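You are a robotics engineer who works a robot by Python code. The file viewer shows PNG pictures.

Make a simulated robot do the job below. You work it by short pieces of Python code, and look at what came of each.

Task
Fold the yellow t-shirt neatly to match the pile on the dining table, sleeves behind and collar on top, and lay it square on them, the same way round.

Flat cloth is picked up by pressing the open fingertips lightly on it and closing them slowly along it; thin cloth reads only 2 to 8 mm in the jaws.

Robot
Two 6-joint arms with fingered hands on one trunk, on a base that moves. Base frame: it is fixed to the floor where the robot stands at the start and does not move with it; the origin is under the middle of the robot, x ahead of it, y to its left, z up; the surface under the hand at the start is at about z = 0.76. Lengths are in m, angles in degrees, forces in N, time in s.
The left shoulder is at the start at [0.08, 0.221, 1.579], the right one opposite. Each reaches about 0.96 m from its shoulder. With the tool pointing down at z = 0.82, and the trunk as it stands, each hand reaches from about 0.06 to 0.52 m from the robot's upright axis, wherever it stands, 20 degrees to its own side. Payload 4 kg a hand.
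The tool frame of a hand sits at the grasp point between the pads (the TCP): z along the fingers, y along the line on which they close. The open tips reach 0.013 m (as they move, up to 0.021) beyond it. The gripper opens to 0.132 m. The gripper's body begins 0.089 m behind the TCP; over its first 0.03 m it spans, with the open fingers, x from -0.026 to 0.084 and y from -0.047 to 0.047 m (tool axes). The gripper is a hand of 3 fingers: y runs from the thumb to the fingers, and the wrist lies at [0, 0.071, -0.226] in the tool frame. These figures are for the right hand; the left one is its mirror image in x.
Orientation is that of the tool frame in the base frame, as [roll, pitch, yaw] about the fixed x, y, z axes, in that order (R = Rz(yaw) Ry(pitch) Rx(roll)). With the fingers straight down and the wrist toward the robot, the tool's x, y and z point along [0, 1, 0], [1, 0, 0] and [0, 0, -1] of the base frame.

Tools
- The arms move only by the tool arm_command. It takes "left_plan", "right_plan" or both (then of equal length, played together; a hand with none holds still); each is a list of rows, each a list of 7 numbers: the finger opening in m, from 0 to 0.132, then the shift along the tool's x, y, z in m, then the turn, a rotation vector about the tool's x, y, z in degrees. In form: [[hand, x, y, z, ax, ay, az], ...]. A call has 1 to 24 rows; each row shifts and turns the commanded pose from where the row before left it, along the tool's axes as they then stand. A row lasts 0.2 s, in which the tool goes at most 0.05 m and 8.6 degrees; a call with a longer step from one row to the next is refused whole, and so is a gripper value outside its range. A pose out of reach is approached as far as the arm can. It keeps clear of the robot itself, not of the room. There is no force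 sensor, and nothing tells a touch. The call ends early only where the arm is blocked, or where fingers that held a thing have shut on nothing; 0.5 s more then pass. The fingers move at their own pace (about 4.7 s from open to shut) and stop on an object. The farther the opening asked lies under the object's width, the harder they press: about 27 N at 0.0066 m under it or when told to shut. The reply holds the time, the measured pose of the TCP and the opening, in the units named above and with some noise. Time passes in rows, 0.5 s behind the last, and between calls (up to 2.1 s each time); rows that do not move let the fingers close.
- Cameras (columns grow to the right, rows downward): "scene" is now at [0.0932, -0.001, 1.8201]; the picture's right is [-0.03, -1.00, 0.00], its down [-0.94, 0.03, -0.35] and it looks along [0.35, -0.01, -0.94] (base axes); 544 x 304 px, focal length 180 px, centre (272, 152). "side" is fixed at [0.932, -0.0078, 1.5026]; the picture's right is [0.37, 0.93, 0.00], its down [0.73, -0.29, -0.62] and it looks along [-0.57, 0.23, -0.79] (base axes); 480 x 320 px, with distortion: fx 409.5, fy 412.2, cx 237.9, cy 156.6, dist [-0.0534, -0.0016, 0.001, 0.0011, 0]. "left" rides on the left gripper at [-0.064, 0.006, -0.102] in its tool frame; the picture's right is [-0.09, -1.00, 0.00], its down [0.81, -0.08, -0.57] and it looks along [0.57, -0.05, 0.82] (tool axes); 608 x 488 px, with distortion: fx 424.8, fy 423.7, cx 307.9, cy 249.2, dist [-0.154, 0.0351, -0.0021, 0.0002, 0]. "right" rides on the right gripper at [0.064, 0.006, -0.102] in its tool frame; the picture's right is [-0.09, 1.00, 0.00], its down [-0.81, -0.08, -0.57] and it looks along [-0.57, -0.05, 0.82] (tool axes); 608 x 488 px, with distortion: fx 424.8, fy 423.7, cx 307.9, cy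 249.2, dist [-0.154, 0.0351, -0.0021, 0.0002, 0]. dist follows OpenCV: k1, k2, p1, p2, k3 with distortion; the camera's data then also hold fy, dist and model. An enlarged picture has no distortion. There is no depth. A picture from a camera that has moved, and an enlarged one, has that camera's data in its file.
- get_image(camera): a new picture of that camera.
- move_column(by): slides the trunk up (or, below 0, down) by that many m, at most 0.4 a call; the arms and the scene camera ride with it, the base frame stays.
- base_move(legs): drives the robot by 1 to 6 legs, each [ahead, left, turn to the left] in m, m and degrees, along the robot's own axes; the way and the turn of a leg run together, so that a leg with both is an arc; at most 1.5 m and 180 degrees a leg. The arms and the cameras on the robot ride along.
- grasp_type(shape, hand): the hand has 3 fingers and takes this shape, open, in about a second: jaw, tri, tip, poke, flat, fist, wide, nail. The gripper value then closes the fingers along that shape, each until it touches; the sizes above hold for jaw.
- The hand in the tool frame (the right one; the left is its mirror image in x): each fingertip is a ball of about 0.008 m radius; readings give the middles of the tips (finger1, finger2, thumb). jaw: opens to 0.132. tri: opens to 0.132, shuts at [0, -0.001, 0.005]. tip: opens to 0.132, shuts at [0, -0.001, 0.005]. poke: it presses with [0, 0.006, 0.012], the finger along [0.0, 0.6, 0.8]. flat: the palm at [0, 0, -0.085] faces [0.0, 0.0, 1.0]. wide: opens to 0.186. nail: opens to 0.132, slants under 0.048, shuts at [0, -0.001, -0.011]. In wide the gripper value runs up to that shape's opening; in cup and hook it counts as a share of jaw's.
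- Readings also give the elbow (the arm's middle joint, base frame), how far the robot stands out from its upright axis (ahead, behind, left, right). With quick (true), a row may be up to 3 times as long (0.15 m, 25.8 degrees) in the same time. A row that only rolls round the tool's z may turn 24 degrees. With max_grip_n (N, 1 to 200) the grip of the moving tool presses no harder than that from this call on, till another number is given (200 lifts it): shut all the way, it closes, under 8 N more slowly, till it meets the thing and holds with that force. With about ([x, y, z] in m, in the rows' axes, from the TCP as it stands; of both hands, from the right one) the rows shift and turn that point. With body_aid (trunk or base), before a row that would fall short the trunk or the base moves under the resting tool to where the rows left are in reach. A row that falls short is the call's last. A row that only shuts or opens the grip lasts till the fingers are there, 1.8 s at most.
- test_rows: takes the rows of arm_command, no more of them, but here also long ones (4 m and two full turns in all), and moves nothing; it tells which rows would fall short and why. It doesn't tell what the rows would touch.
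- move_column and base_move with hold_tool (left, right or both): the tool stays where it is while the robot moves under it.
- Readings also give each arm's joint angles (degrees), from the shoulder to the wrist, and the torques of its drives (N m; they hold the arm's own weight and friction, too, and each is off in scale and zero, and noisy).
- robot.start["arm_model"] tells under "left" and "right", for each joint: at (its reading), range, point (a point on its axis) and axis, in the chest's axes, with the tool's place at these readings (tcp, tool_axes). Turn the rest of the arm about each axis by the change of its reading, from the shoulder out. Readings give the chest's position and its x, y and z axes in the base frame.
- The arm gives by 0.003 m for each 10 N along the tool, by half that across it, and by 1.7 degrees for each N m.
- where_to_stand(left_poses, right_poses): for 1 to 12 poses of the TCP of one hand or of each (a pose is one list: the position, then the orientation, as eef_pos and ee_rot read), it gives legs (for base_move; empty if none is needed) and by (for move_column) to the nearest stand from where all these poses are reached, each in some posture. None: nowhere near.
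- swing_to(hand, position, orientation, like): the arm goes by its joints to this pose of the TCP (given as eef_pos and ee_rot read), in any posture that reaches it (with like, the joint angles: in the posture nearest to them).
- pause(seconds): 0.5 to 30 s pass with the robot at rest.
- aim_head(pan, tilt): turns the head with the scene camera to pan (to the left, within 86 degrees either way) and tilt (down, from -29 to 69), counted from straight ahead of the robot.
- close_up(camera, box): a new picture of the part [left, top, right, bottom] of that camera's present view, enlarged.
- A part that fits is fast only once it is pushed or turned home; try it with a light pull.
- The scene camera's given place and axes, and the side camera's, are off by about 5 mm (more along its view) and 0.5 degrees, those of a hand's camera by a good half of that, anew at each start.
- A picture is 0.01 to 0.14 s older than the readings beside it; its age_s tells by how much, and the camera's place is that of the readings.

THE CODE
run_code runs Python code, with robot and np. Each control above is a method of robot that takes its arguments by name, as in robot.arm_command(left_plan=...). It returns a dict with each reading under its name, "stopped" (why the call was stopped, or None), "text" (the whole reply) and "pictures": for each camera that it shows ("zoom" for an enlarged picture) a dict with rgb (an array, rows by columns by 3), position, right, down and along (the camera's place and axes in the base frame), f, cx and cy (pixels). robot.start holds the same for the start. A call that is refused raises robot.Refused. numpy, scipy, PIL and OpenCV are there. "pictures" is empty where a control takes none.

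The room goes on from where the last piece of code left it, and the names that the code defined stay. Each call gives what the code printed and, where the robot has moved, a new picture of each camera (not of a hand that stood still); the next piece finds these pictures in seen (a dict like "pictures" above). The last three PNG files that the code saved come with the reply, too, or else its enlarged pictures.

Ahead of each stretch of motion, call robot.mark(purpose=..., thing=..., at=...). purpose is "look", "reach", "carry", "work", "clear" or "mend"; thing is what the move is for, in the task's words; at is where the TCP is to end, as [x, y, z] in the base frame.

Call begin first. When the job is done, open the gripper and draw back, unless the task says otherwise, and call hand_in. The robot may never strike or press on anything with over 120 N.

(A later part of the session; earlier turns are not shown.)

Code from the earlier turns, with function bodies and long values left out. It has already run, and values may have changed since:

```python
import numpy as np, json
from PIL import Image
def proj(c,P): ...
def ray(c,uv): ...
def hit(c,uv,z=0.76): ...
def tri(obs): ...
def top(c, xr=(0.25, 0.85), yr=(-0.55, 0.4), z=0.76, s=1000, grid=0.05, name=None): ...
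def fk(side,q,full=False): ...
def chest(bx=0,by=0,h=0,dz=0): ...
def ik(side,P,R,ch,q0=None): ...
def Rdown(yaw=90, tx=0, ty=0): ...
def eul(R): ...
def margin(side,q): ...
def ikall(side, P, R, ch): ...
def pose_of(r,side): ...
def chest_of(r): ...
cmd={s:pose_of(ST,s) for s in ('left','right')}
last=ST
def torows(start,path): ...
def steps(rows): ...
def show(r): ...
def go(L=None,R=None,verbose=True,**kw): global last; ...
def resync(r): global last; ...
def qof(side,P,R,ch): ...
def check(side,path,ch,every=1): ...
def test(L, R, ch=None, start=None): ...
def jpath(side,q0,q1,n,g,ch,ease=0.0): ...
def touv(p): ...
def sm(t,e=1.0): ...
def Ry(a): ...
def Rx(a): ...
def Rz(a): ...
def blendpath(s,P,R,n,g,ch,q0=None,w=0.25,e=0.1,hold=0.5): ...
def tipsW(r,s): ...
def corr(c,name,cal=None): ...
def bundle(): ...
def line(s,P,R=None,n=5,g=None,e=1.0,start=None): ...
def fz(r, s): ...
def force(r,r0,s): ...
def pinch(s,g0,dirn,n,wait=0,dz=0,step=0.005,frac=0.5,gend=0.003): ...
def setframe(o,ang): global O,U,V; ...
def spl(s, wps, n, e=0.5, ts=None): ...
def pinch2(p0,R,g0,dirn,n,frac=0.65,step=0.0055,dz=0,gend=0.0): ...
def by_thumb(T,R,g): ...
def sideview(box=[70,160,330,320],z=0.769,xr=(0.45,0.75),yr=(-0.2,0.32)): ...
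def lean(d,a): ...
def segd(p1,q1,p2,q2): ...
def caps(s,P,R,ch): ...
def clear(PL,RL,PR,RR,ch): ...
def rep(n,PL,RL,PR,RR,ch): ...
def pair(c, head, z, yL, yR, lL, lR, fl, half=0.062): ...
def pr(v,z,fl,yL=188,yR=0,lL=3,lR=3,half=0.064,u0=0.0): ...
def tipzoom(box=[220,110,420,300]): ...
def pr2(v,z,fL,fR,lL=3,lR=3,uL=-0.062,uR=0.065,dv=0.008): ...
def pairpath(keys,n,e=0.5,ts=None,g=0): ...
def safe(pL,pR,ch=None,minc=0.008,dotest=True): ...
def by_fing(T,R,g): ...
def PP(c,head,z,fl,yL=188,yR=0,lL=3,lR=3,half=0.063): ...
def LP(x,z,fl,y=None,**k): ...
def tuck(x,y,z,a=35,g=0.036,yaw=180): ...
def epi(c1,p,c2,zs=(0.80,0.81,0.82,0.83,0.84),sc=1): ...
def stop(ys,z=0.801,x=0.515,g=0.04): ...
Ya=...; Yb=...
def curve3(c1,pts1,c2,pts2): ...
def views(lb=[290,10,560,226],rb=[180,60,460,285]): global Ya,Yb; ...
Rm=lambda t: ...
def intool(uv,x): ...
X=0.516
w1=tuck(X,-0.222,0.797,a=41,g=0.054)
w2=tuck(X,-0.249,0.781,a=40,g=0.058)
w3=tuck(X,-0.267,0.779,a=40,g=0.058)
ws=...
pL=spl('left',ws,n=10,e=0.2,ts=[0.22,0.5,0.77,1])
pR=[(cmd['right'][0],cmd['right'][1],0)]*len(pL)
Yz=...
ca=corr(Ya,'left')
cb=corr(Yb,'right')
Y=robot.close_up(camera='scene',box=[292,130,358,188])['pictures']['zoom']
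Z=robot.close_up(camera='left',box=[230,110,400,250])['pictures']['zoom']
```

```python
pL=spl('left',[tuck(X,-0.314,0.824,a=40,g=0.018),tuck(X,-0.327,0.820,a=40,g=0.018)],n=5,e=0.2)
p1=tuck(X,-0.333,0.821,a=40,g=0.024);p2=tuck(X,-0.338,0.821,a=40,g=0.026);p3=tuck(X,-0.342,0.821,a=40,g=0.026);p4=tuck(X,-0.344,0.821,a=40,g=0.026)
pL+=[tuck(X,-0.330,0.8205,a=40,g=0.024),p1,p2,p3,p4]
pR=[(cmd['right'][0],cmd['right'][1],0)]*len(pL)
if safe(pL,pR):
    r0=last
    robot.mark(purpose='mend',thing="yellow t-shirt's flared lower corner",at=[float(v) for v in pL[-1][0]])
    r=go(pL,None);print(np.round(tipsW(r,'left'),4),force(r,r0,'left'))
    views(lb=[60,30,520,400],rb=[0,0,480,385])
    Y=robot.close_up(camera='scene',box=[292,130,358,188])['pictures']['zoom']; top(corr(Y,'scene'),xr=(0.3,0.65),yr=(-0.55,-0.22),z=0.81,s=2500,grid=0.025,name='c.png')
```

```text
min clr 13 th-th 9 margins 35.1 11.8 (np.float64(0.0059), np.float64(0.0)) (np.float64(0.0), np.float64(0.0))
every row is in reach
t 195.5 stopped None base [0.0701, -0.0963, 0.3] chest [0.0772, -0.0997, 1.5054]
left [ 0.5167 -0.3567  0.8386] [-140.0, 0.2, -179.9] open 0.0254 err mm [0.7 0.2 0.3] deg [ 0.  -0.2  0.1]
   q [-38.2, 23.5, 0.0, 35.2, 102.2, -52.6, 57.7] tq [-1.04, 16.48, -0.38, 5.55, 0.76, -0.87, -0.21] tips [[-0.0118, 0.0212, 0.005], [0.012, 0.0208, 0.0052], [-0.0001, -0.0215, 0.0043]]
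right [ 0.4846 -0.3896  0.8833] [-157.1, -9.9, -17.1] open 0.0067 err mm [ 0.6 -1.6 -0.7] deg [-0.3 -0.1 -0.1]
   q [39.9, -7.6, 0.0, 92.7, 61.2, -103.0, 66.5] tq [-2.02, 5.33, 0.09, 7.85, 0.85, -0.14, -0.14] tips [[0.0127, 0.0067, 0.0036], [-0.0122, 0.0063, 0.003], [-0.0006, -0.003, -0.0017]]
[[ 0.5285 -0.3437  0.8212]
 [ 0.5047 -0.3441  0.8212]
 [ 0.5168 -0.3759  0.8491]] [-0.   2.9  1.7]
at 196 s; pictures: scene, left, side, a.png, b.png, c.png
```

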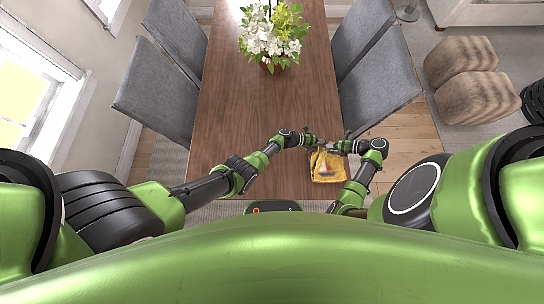

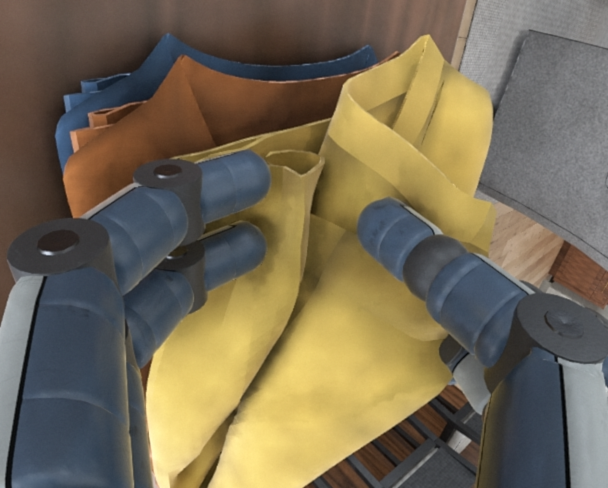

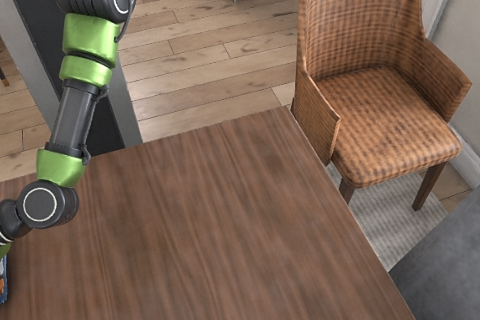

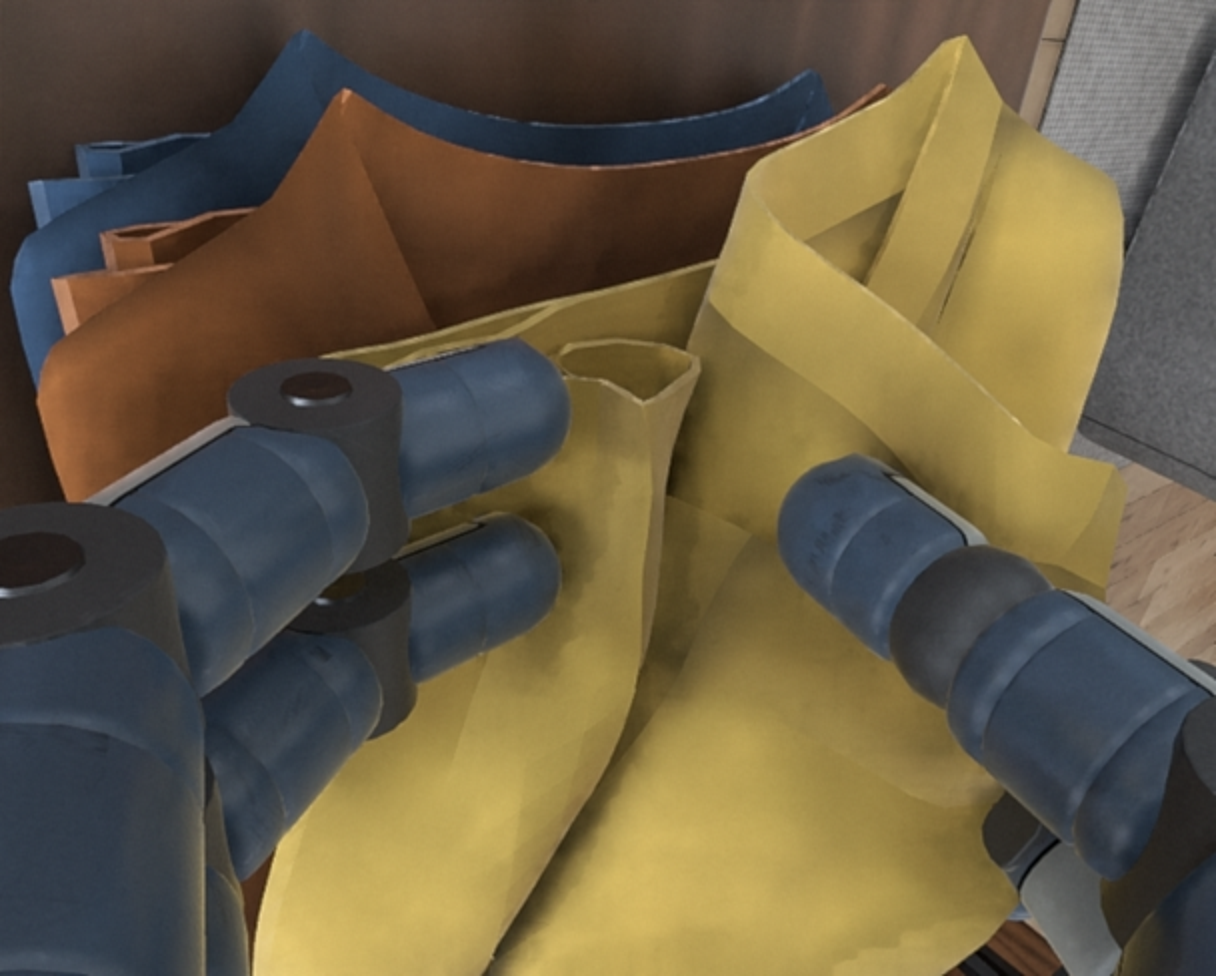

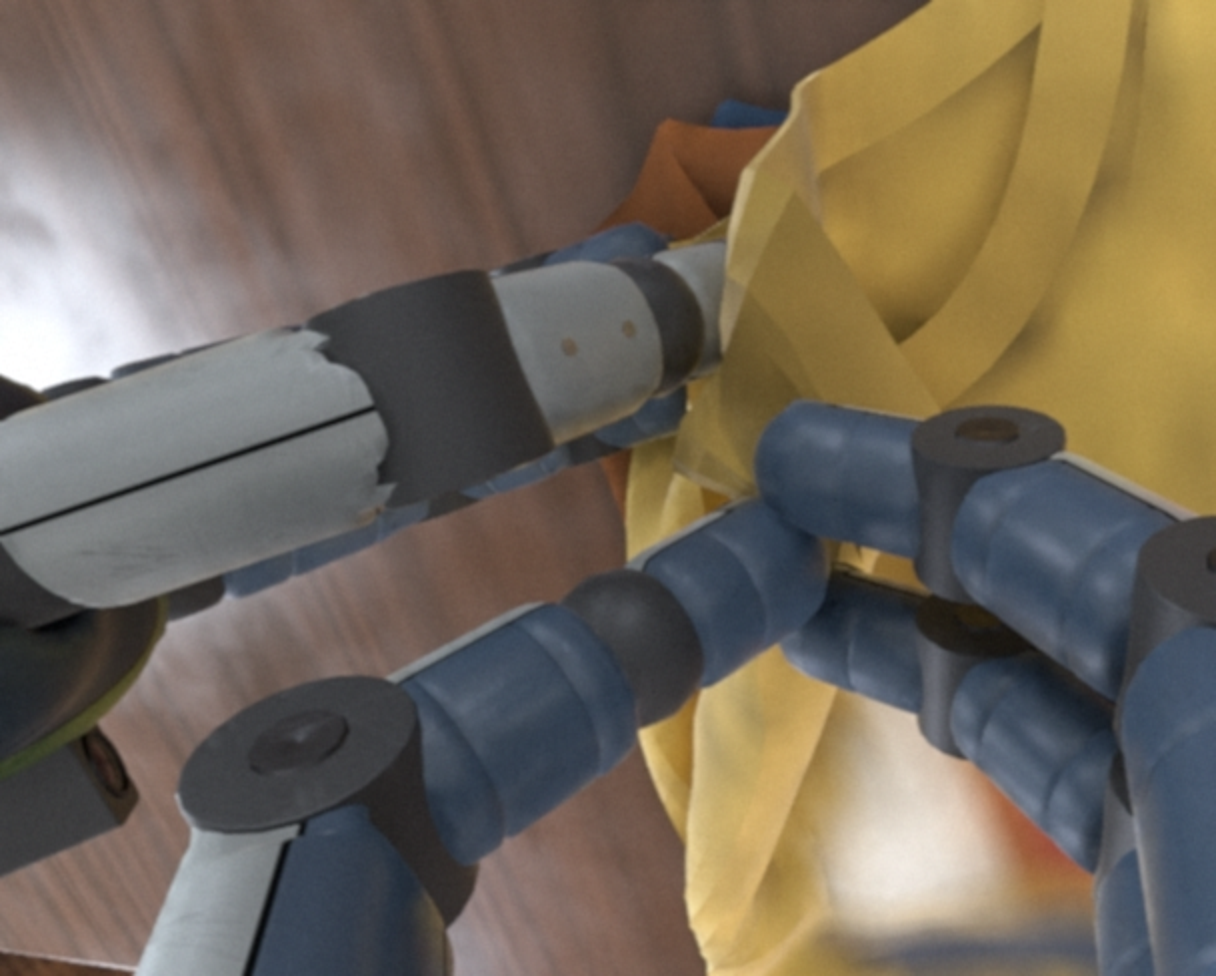

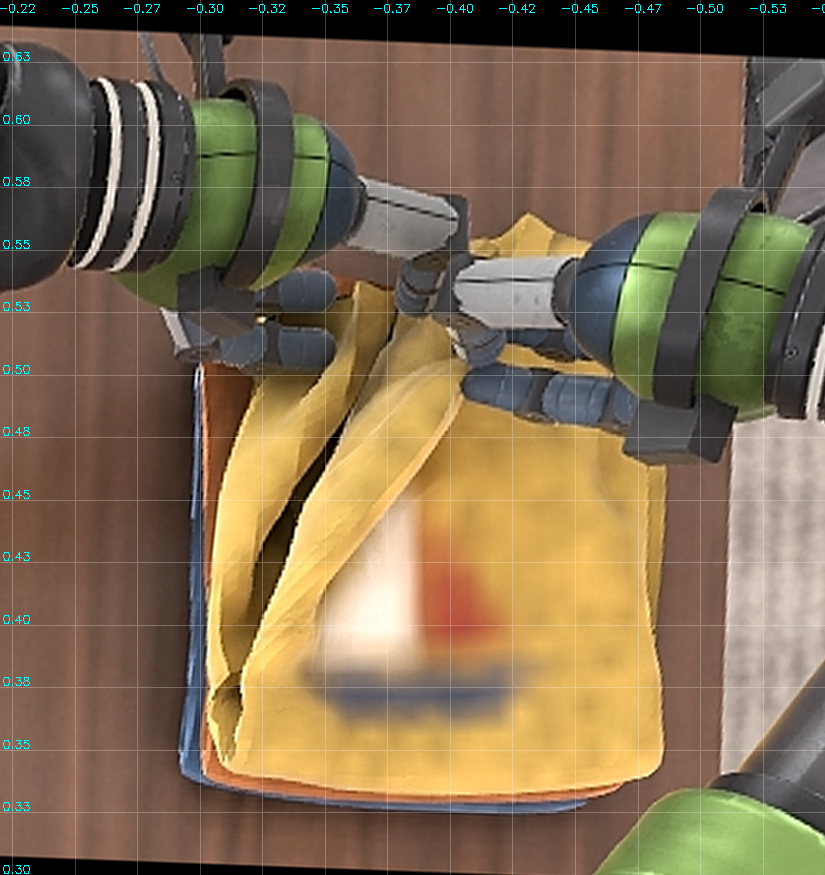

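```python
ws=[tuck(X,-0.337,0.825,a=40,g=0.026),tuck(X,-0.322,0.84,a=40,g=0.026),tuck(X,-0.262,0.852,a=40,g=0.026)]
pL=spl('left',ws,n=9,e=0.4,ts=[0.25,0.5,1])
pR=[(cmd['right'][0],cmd['right'][1],0)]*len(pL)
if safe(pL,pR):
    robot.mark(purpose='mend',thing="yellow t-shirt's flared lower corner",at=[float(v) for v in pL[-1][0]])
    r=go(pL,None)
    views(lb=[200,0,608,328],rb=[0,0,480,385])
    Y=robot.close_up(camera='scene',box=[292,130,358,188])['pictures']['zoom']; top(corr(Y,'scene'),xr=(0.3,0.65),yr=(-0.55,-0.22),z=0.81,s=2500,grid=0.025,name='c.png')
```

```text
min clr 14 th-th 0 margins 35.9 11.8 (np.float64(0.0149), np.float64(0.0)) (np.float64(0.0), np.float64(0.0))
every row is in reach
t 198.5 stopped None base [0.0701, -0.0963, 0.3] chest [0.0769, -0.0991, 1.5054]
left [ 0.5169 -0.2747  0.8681] [-139.9, 0.1, -179.9] open 0.0257 err mm [ 0.9  0.2 -1.2] deg [-0.1 -0.1  0.1]
   q [-29.2, 9.8, 0.0, 61.4, 89.4, -59.6, 73.6] tq [-0.57, 12.77, -0.19, 5.91, 0.72, -0.73, -0.18] tips [[-0.0118, 0.0212, 0.005], [0.012, 0.0208, 0.0052], [-0.0001, -0.0215, 0.0043]]
right [ 0.4846 -0.3893  0.8834] [-157.1, -9.9, -17.1] open 0.0067 err mm [ 0.6 -1.3 -0.6] deg [-0.3 -0.1 -0.1]
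   q [39.9, -7.5, 0.0, 92.7, 61.2, -103.0, 66.5] tq [-2.1, 5.61, -0.03, 7.85, 0.82, -0.12, -0.13] tips [[0.0127, 0.0067, 0.0036], [-0.0122, 0.0063, 0.003], [-0.0006, -0.003, -0.0017]]
at 199 s; pictures: scene, left, side, a.png, b.png, c.png
```

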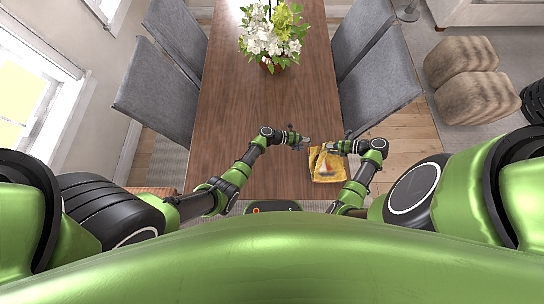

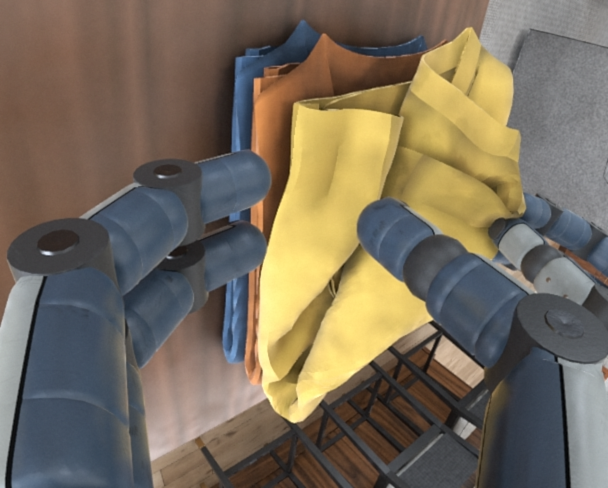

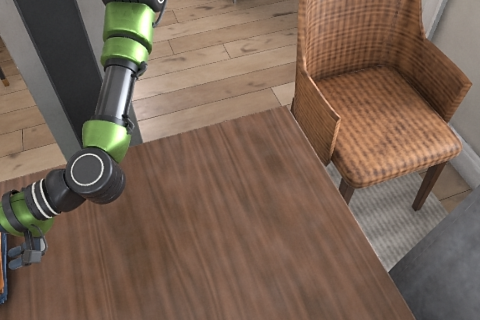

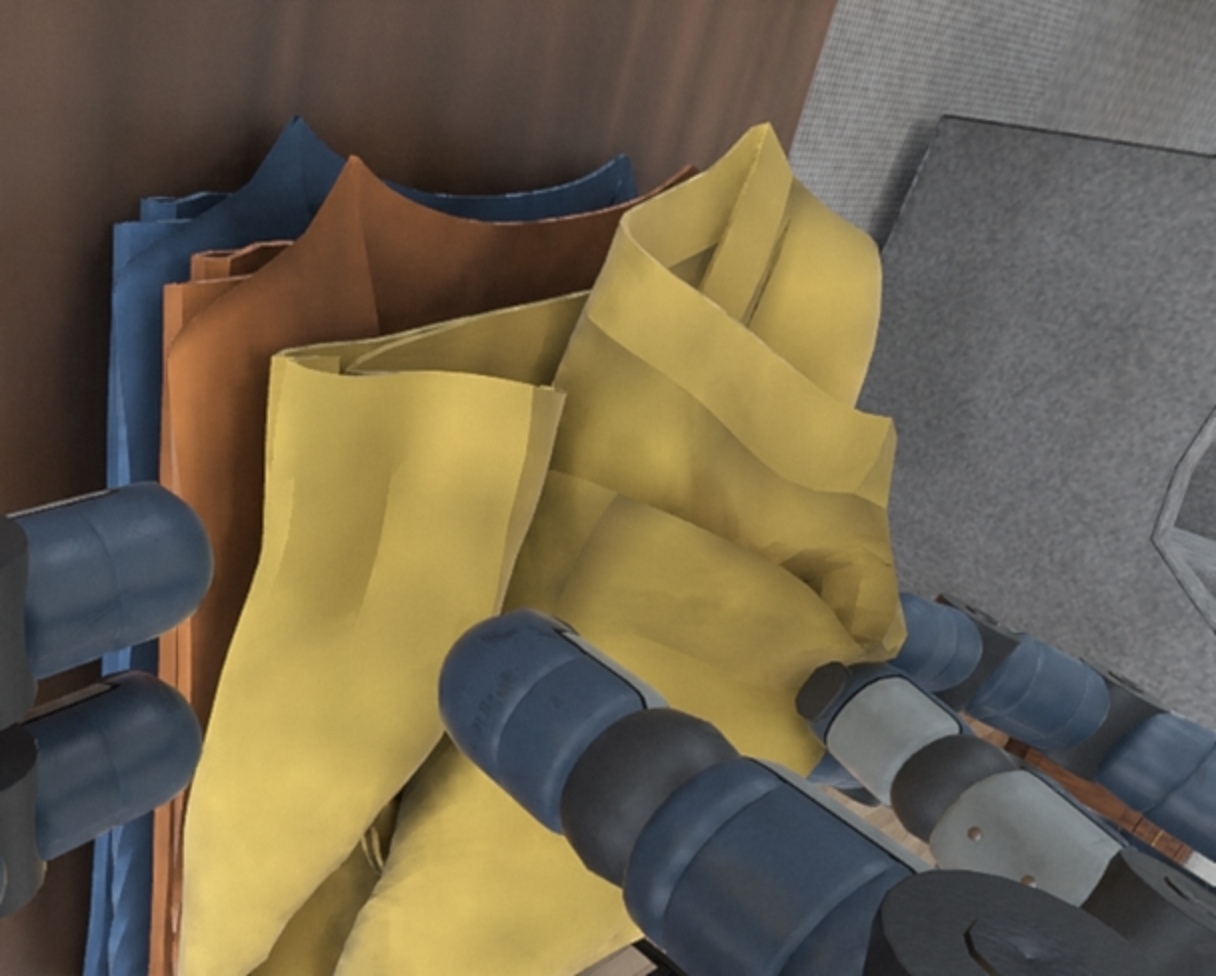

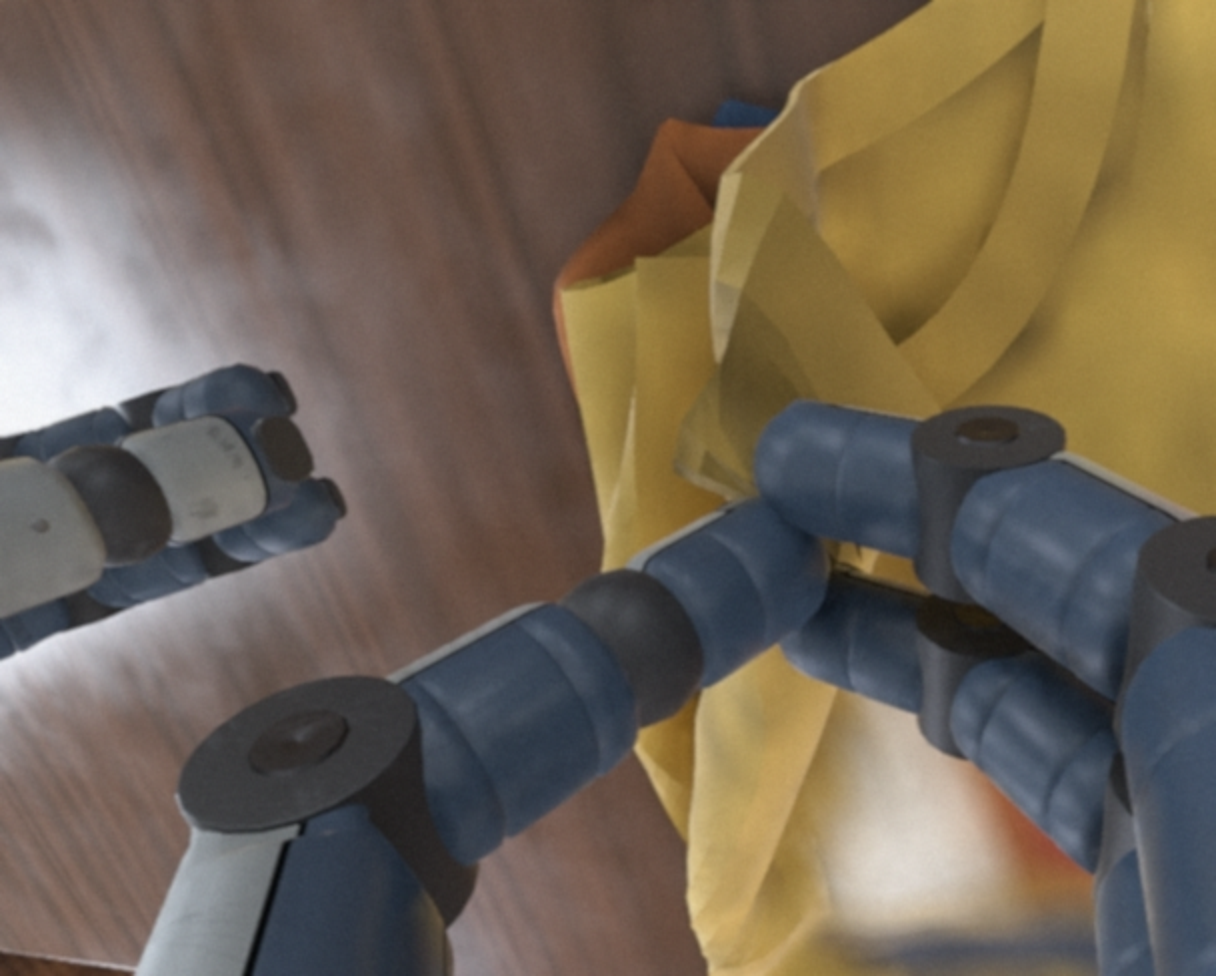

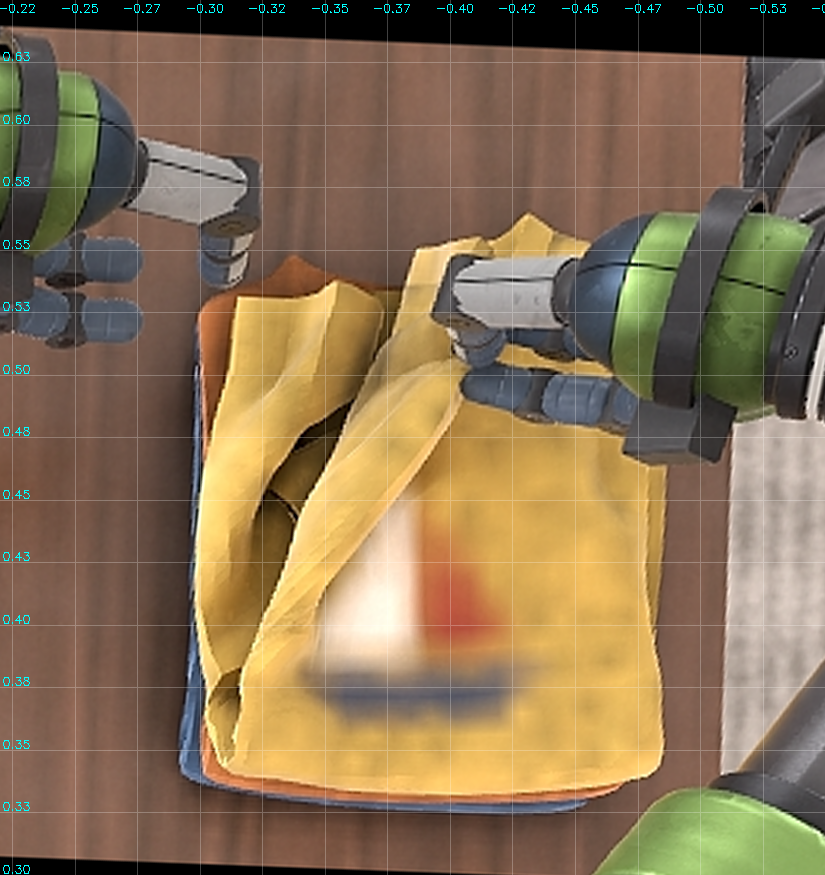

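```python
Yz=robot.close_up(camera='scene',box=[304,136,334,160])['pictures']['zoom'];Image.fromarray(Yz['rgb']).resize((1088,608),Image.BICUBIC).save('c.png')
Z=robot.close_up(camera='left',box=[270,70,450,215])['pictures']['zoom'];Image.fromarray(Z['rgb']).resize((1216,976),Image.BICUBIC).save('a.png')
ca=corr(Ya,'left');cb=corr(Yb,'right');cy=corr(Y,'scene')
def sc(u,v,z=0.81): return proj(cy,np.array([0.65-v/2500,-0.22-u/2500,z]))
print('fold corner',tri([(ca,np.array((272,355))/2),(cy,sc(238,297))]))
print('free corner',tri([(ca,np.array((565,392))/2),(cy,sc(335,282))]))
print('free corner alt',tri([(ca,np.array((535,387))/2),(cy,sc(335,282))]))
print('arch r',tri([(ca,np.array((535,387))/2),(cb,np.array((637,258))/2)]))
print('ridge');curve3(ca,np.array([(560,400),(535,500),(500,610),(440,740),(375,825),(300,920)])/2,cy,np.array([sc(335,282),sc(322,330),sc(300,370),sc(270,420),sc(250,480),sc(240,560)]))
```

```text
fold corner (array([ 0.5315, -0.3152,  0.8086]), [array([ 1.1, -0.7]), array([-0.3,  0.3])])
free corner (array([ 0.5283, -0.3481,  0.8372]), [array([-6.4,  4.8]), array([ 1.3, -1.9])])
free corner alt (array([ 0.5287, -0.3483,  0.8326]), [array([-1.9,  1.4]), array([ 0.4, -0.6])])
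arch r (array([ 0.5284, -0.349 ,  0.8326]), [array([-0.6,  2. ]), array([-0.1, -1.9])])
ridge
[280. 200.] [ 0.5276 -0.3476  0.8375] 10.6
[267.5 250. ] [ 0.515  -0.3426  0.8421] 0.4
[250. 305.] [ 0.4986 -0.336   0.8448] 0.3
[220. 370.] [ 0.4786 -0.3244  0.8469] 0.2
[187.5 412.5] [ 0.4613 -0.3167  0.8427] 0.0
[150. 460.] [ 0.4321 -0.3125  0.8314] 0.0
at 199 s; pictures: c.png, a.png
```

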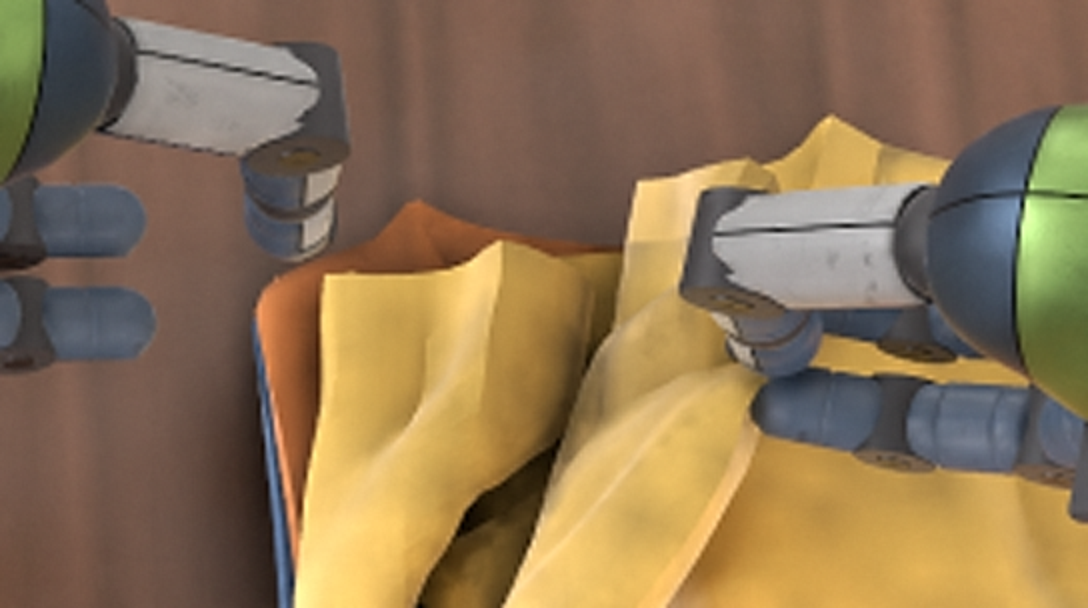

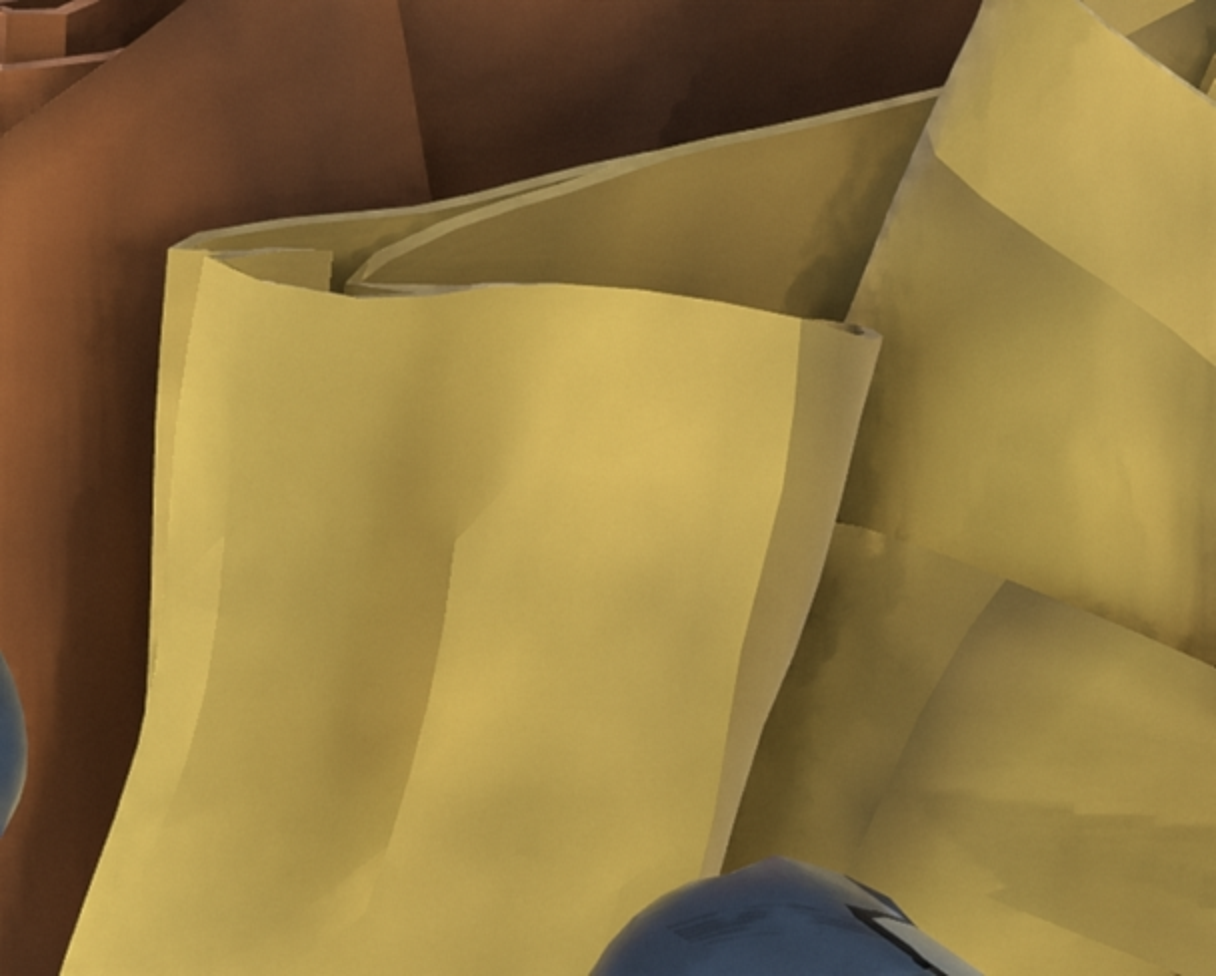

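```python
ch=chest_of(last)
def LP(P,a,g): return (np.array(P,float),lean([0,1],a)@Rdown(180),g)
PU2=np.array([0.453,-0.411,0.904])
for d,a,yaw in (([-1,-1],32,-22),([-1,-0.8],35,-25),([-1,-1],38,-28),([-1,-0.6],35,-25)):
    RU2=lean(d,a)@Rdown(yaw)
    for n,t in (('pinch',LP([0.48,-0.325,0.84],20,0.03)),('end',tuck(0.48,-0.345,0.823,a=42,g=0.024))):
        rep(n,t[0],t[1],PU2,RU2,ch)
```

```text
pinch      clr   44 th-th        mL   62 mR    7 [-43  13  64  61 -47 100] [  50  -11   97   68 -108   66]
end        clr   39 th-th        mL   45 mR    7 [-40  16  47 102 -51  62] [  50  -11   97   68 -108   66]
pinch      clr   45 th-th        mL   62 mR   10 [-43  13  64  61 -47 100] [  52  -13   97   70 -105   63]
end        clr   40 th-th        mL   45 mR   10 [-40  16  47 102 -51  62] [  52  -13   97   70 -105   63]
pinch      clr   48 th-th        mL   62 mR    8 [-43  13  64  61 -47 100] [  54  -11   93   74 -107   67]
end        clr   43 th-th        mL   45 mR    8 [-40  16  47 102 -51  62] [  54  -11   93   74 -107   67]
pinch      clr   43 th-th        mL   62 mR   12 [-43  13  64  61 -47 100] [  52  -15  100   69 -103   60]
end        clr   38 th-th        mL   45 mR   12 [-40  16  47 102 -51  62] [  52  -15  100   69 -103   60]
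at 199 s; pictures: none, as the robot has not moved
```

```python
RU2=lean([-1,-0.8],35)@Rdown(-25)
pR=line('right',PU2,RU2,n=7,g=0,e=0.6)
h=LP([0.484,-0.312,0.873],24,0.032)
pL=line('left',h[0],h[1],n=7,g=0.032,e=0.6)
if safe(pL,pR):
    robot.mark(purpose='mend',thing="yellow t-shirt's lower flap",at=[float(v) for v in h[0]])
    r=go(pL,pR)
    views(lb=[120,0,608,392],rb=[0,0,480,385])
    Y=robot.close_up(camera='scene',box=[292,130,358,188])['pictures']['zoom']; top(corr(Y,'scene'),xr=(0.3,0.65),yr=(-0.55,-0.22),z=0.81,s=2500,grid=0.025,name='c.png')
```

```text
min clr 49 th-th 6 margins 56.0 9.7 (np.float64(0.0091), np.float64(2.96)) (np.float64(0.008), np.float64(2.67))
every row is in reach
t 201.2 stopped None base [0.0701, -0.0963, 0.3] chest [0.0767, -0.0995, 1.5054]
left [ 0.4852 -0.3123  0.8726] [-156.1, -0.1, -179.8] open 0.0314 err mm [ 1.2 -0.3 -0.4] deg [0.1 0.1 0.2]
   q [-40.6, 9.7, 0.0, 71.2, 63.5, -50.0, 100.4] tq [-0.24, 13.84, -0.12, 6.9, 0.64, -0.12, -0.34] tips [[-0.0124, 0.0233, 0.0047], [0.0119, 0.0243, 0.0041], [-0.0001, -0.0251, 0.0033]]
right [ 0.4537 -0.4111  0.9036] [-148.1, -14.7, -29.4] open 0.0067 err mm [ 0.7 -0.1 -0.4] deg [-0.2  0.1 -0.2]
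   q [53.2, -13.1, 0.0, 96.3, 69.7, -105.5, 62.0] tq [-2.42, 3.11, 0.23, 7.79, 0.98, -0.1, -0.11] tips [[0.0127, 0.0067, 0.0036], [-0.0122, 0.0063, 0.003], [-0.0006, -0.003, -0.0017]]
at 202 s; pictures: scene, right, left, side, a.png, b.png, c.png
```

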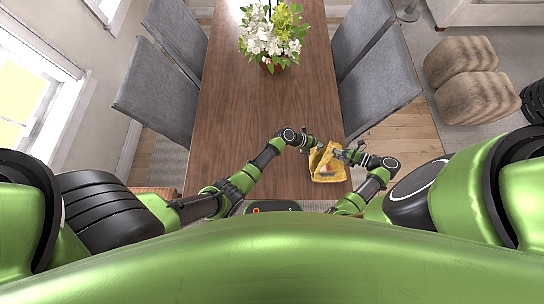

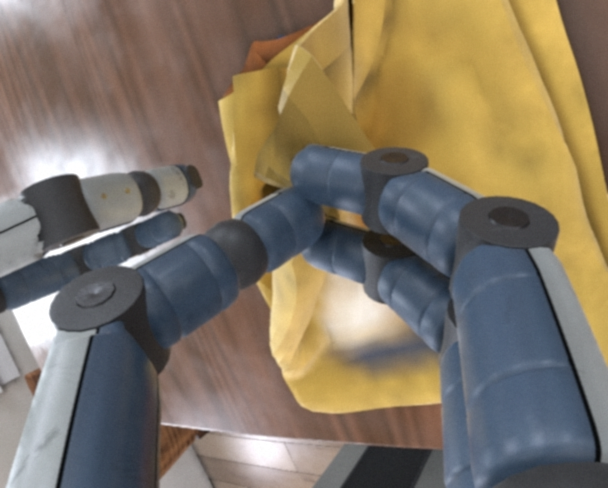

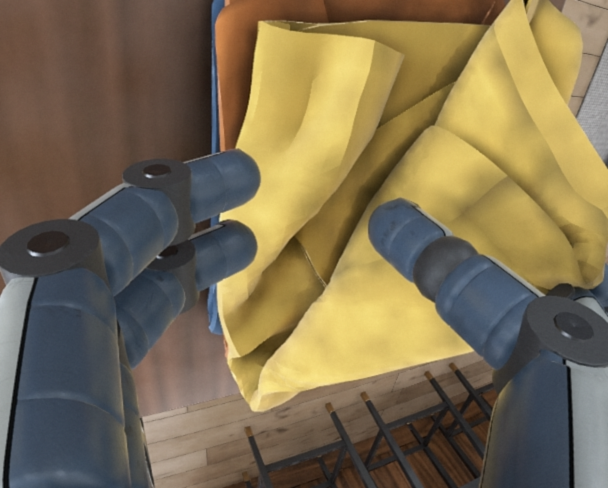

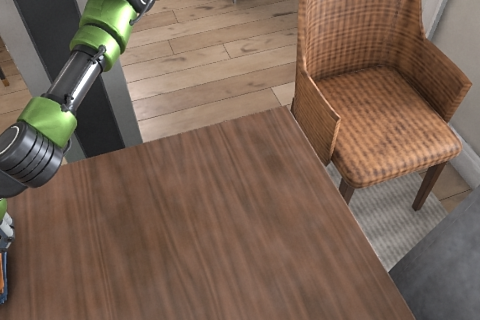

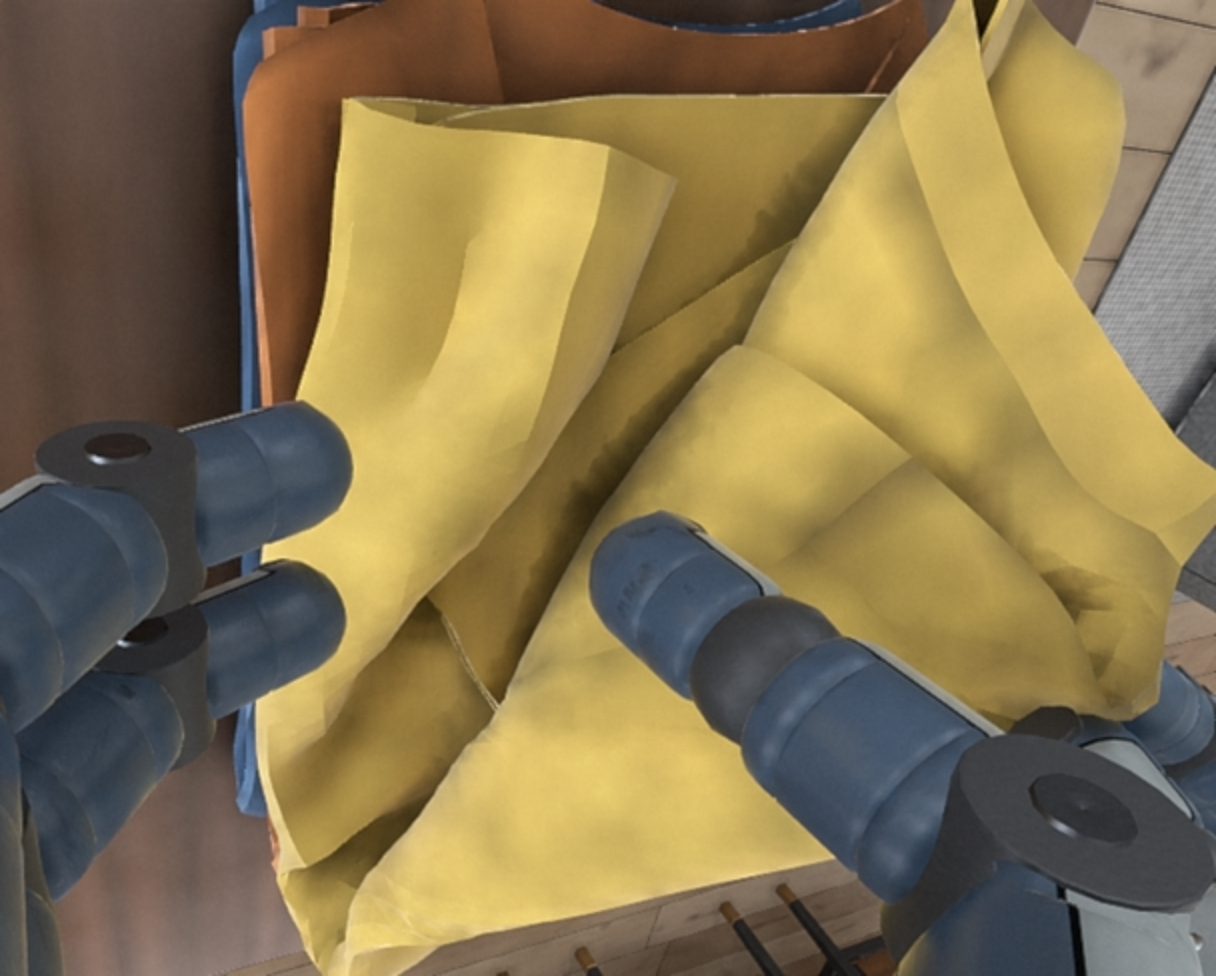

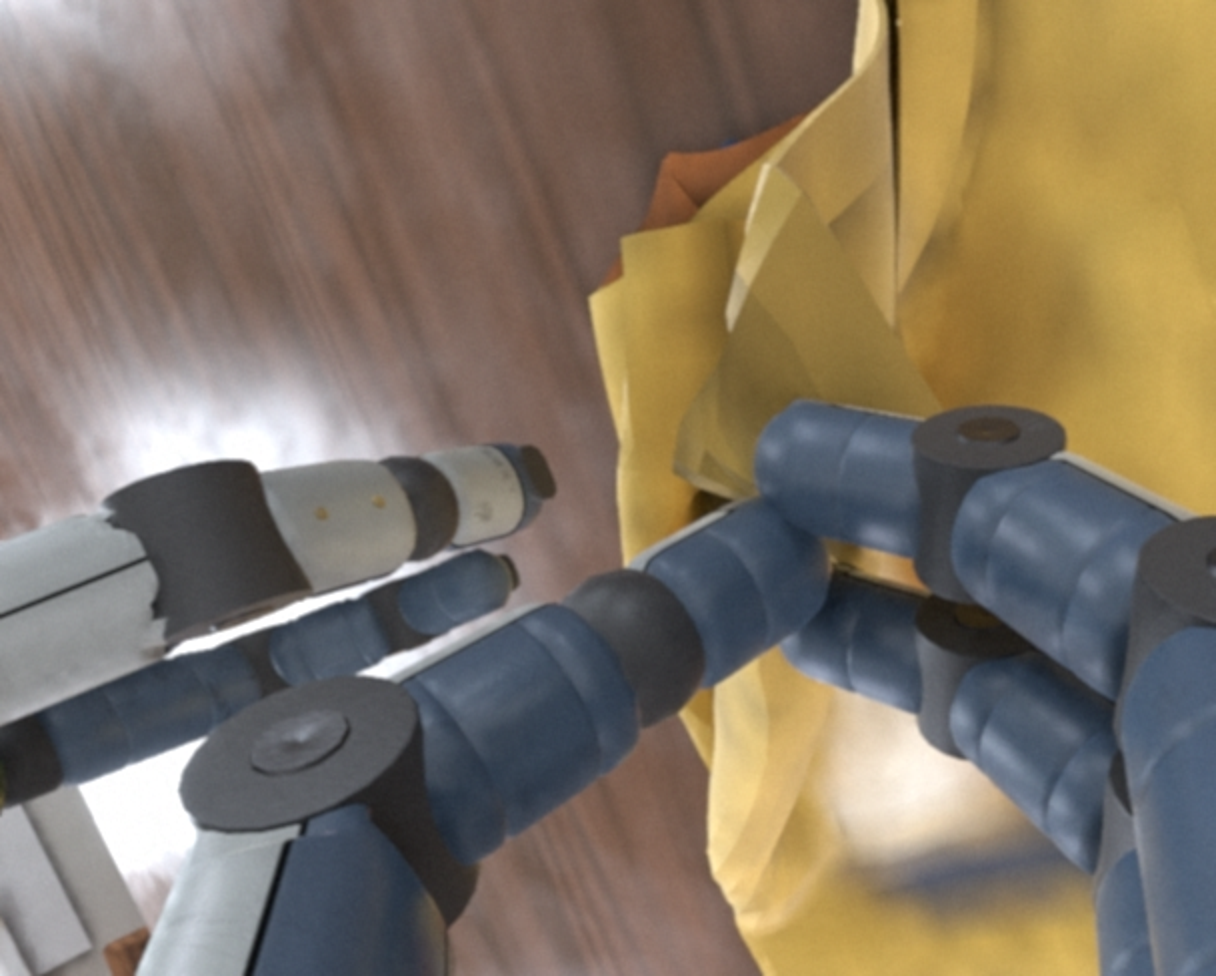

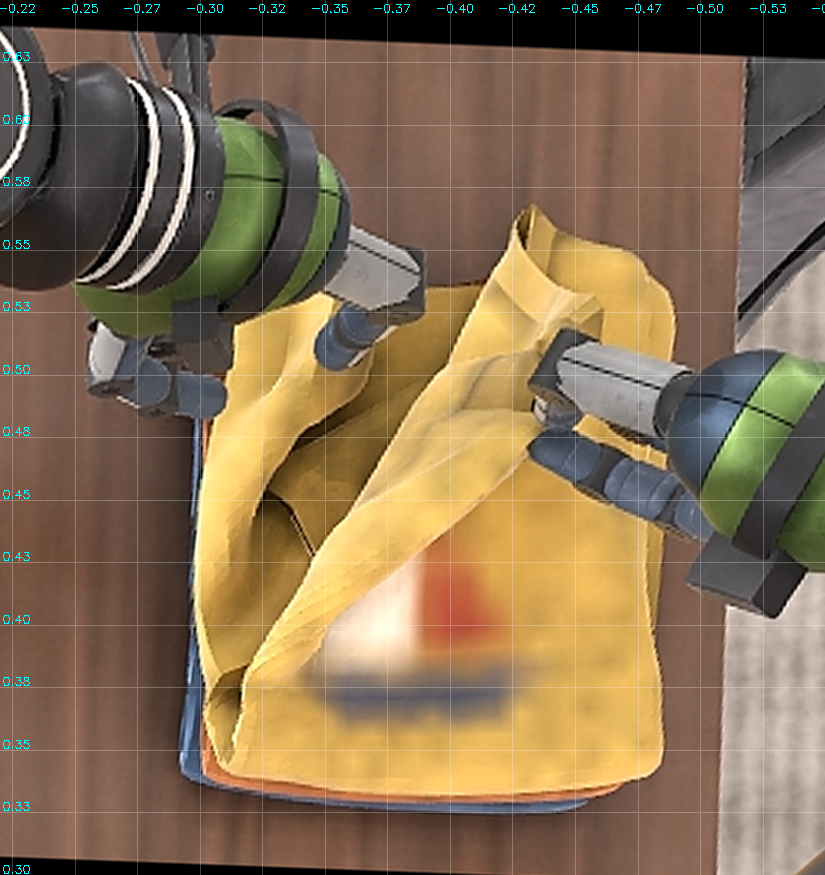

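```python
ca=corr(Ya,'left');cy=corr(Y,'scene')
print('cuff end',tri([(ca,np.array((497,707))/2),(cy,sc(314,553))]))
print('cuff');curve3(ca,np.array([(430,598),(445,620),(470,670),(497,707)])/2,cy,np.array([sc(262,485),sc(272,493),sc(290,505),sc(314,553),sc(324,570)]))
print('sleeve far edge');curve3(ca,np.array([(615,350),(700,297),(790,242)])/2,cy,np.array([sc(300,452),sc(370,405),sc(440,370)]))
print('flap free edge');curve3(ca,np.array([(676,182),(640,275),(608,360),(540,465),(475,545),(430,598)])/2,cy,np.array([sc(380,320),sc(366,385),sc(335,410),sc(298,440),sc(280,475),sc(268,495)]))
Z=robot.close_up(camera='left',box=[215,170,375,330])['pictures']['zoom'];Image.fromarray(Z['rgb']).resize((1216,976),Image.BICUBIC).save('a.png')
Yz=robot.close_up(camera='scene',box=[308,149,334,172])['pictures']['zoom'];Image.fromarray(Yz['rgb']).resize((1088,608),Image.BICUBIC).save('c.png')
ch=chest_of(last)
for a in (25,30,35,40):
    for x in (0.45,0.465):
        t=tuck(x,-0.352,0.821,a=a,g=0.0);rep('a%d %.3f'%(a,x),t[0],t[1],*cmd['right'],ch)
```

```text
cuff end (array([ 0.4228, -0.3418,  0.834 ]), [array([-6.,  1.]), array([ 2.4, -0.9])])
cuff
[215. 299.] [ 0.4447 -0.3325  0.8218] 0.0
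[222.5 310. ] [ 0.4375 -0.3369  0.8206] 0.0
[235. 335.] [ 0.4233 -0.3438  0.8215] 0.0
[248.5 353.5] [ 0.4174 -0.3462  0.8285] 6.2
sleeve far edge
[307.5 175. ] [ 0.4899 -0.3724  0.8117] 0.1
[350.  148.5] [ 0.4993 -0.3909  0.8107] 0.0
[395. 121.] [ 0.5066 -0.4006  0.8129] 37.0
flap free edge
[338.  91.] [ 0.5206 -0.3716  0.8178] 12.8
[320.  137.5] [ 0.5079 -0.3661  0.8238] 0.1
[304. 180.] [ 0.4929 -0.3628  0.8238] 0.0
[270.  232.5] [ 0.4775 -0.3469  0.8321] 0.1
[237.5 272.5] [ 0.4658 -0.3332  0.837 ] 0.1
[215. 299.] [ 0.4538 -0.3267  0.8342] 0.1
a25 0.450  clr   21 th-th        mL   57 mR   10 [-47  13  59  72 -41  92] [  52  -13   97   70 -105   63]
a25 0.465  clr   22 th-th        mL   54 mR   10 [-46  15  56  73 -42  90] [  52  -13   97   70 -105   63]
a30 0.450  clr   28 th-th        mL   56 mR   10 [-46  12  58  82 -42  82] [  52  -13   97   70 -105   63]
a30 0.465  clr   29 th-th        mL   53 mR   10 [-44  14  55  82 -43  81] [  52  -13   97   70 -105   63]
a35 0.450  clr   34 th-th        mL   53 mR   10 [-44  12  55  92 -44  73] [  52  -13   97   70 -105   63]
a35 0.465  clr   35 th-th        mL   50 mR   10 [-43  14  52  92 -46  72] [  52  -13   97   70 -105   63]
a40 0.450  clr   40 th-th        mL   50 mR   10 [-43  12  52 101 -48  64] [  52  -13   97   70 -105   63]
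a40 0.465  clr   41 th-th        mL   47 mR   10 [-42  15  49 101 -49  63] [  52  -13   97   70 -105   63]
at 202 s; pictures: a.png, c.png
```

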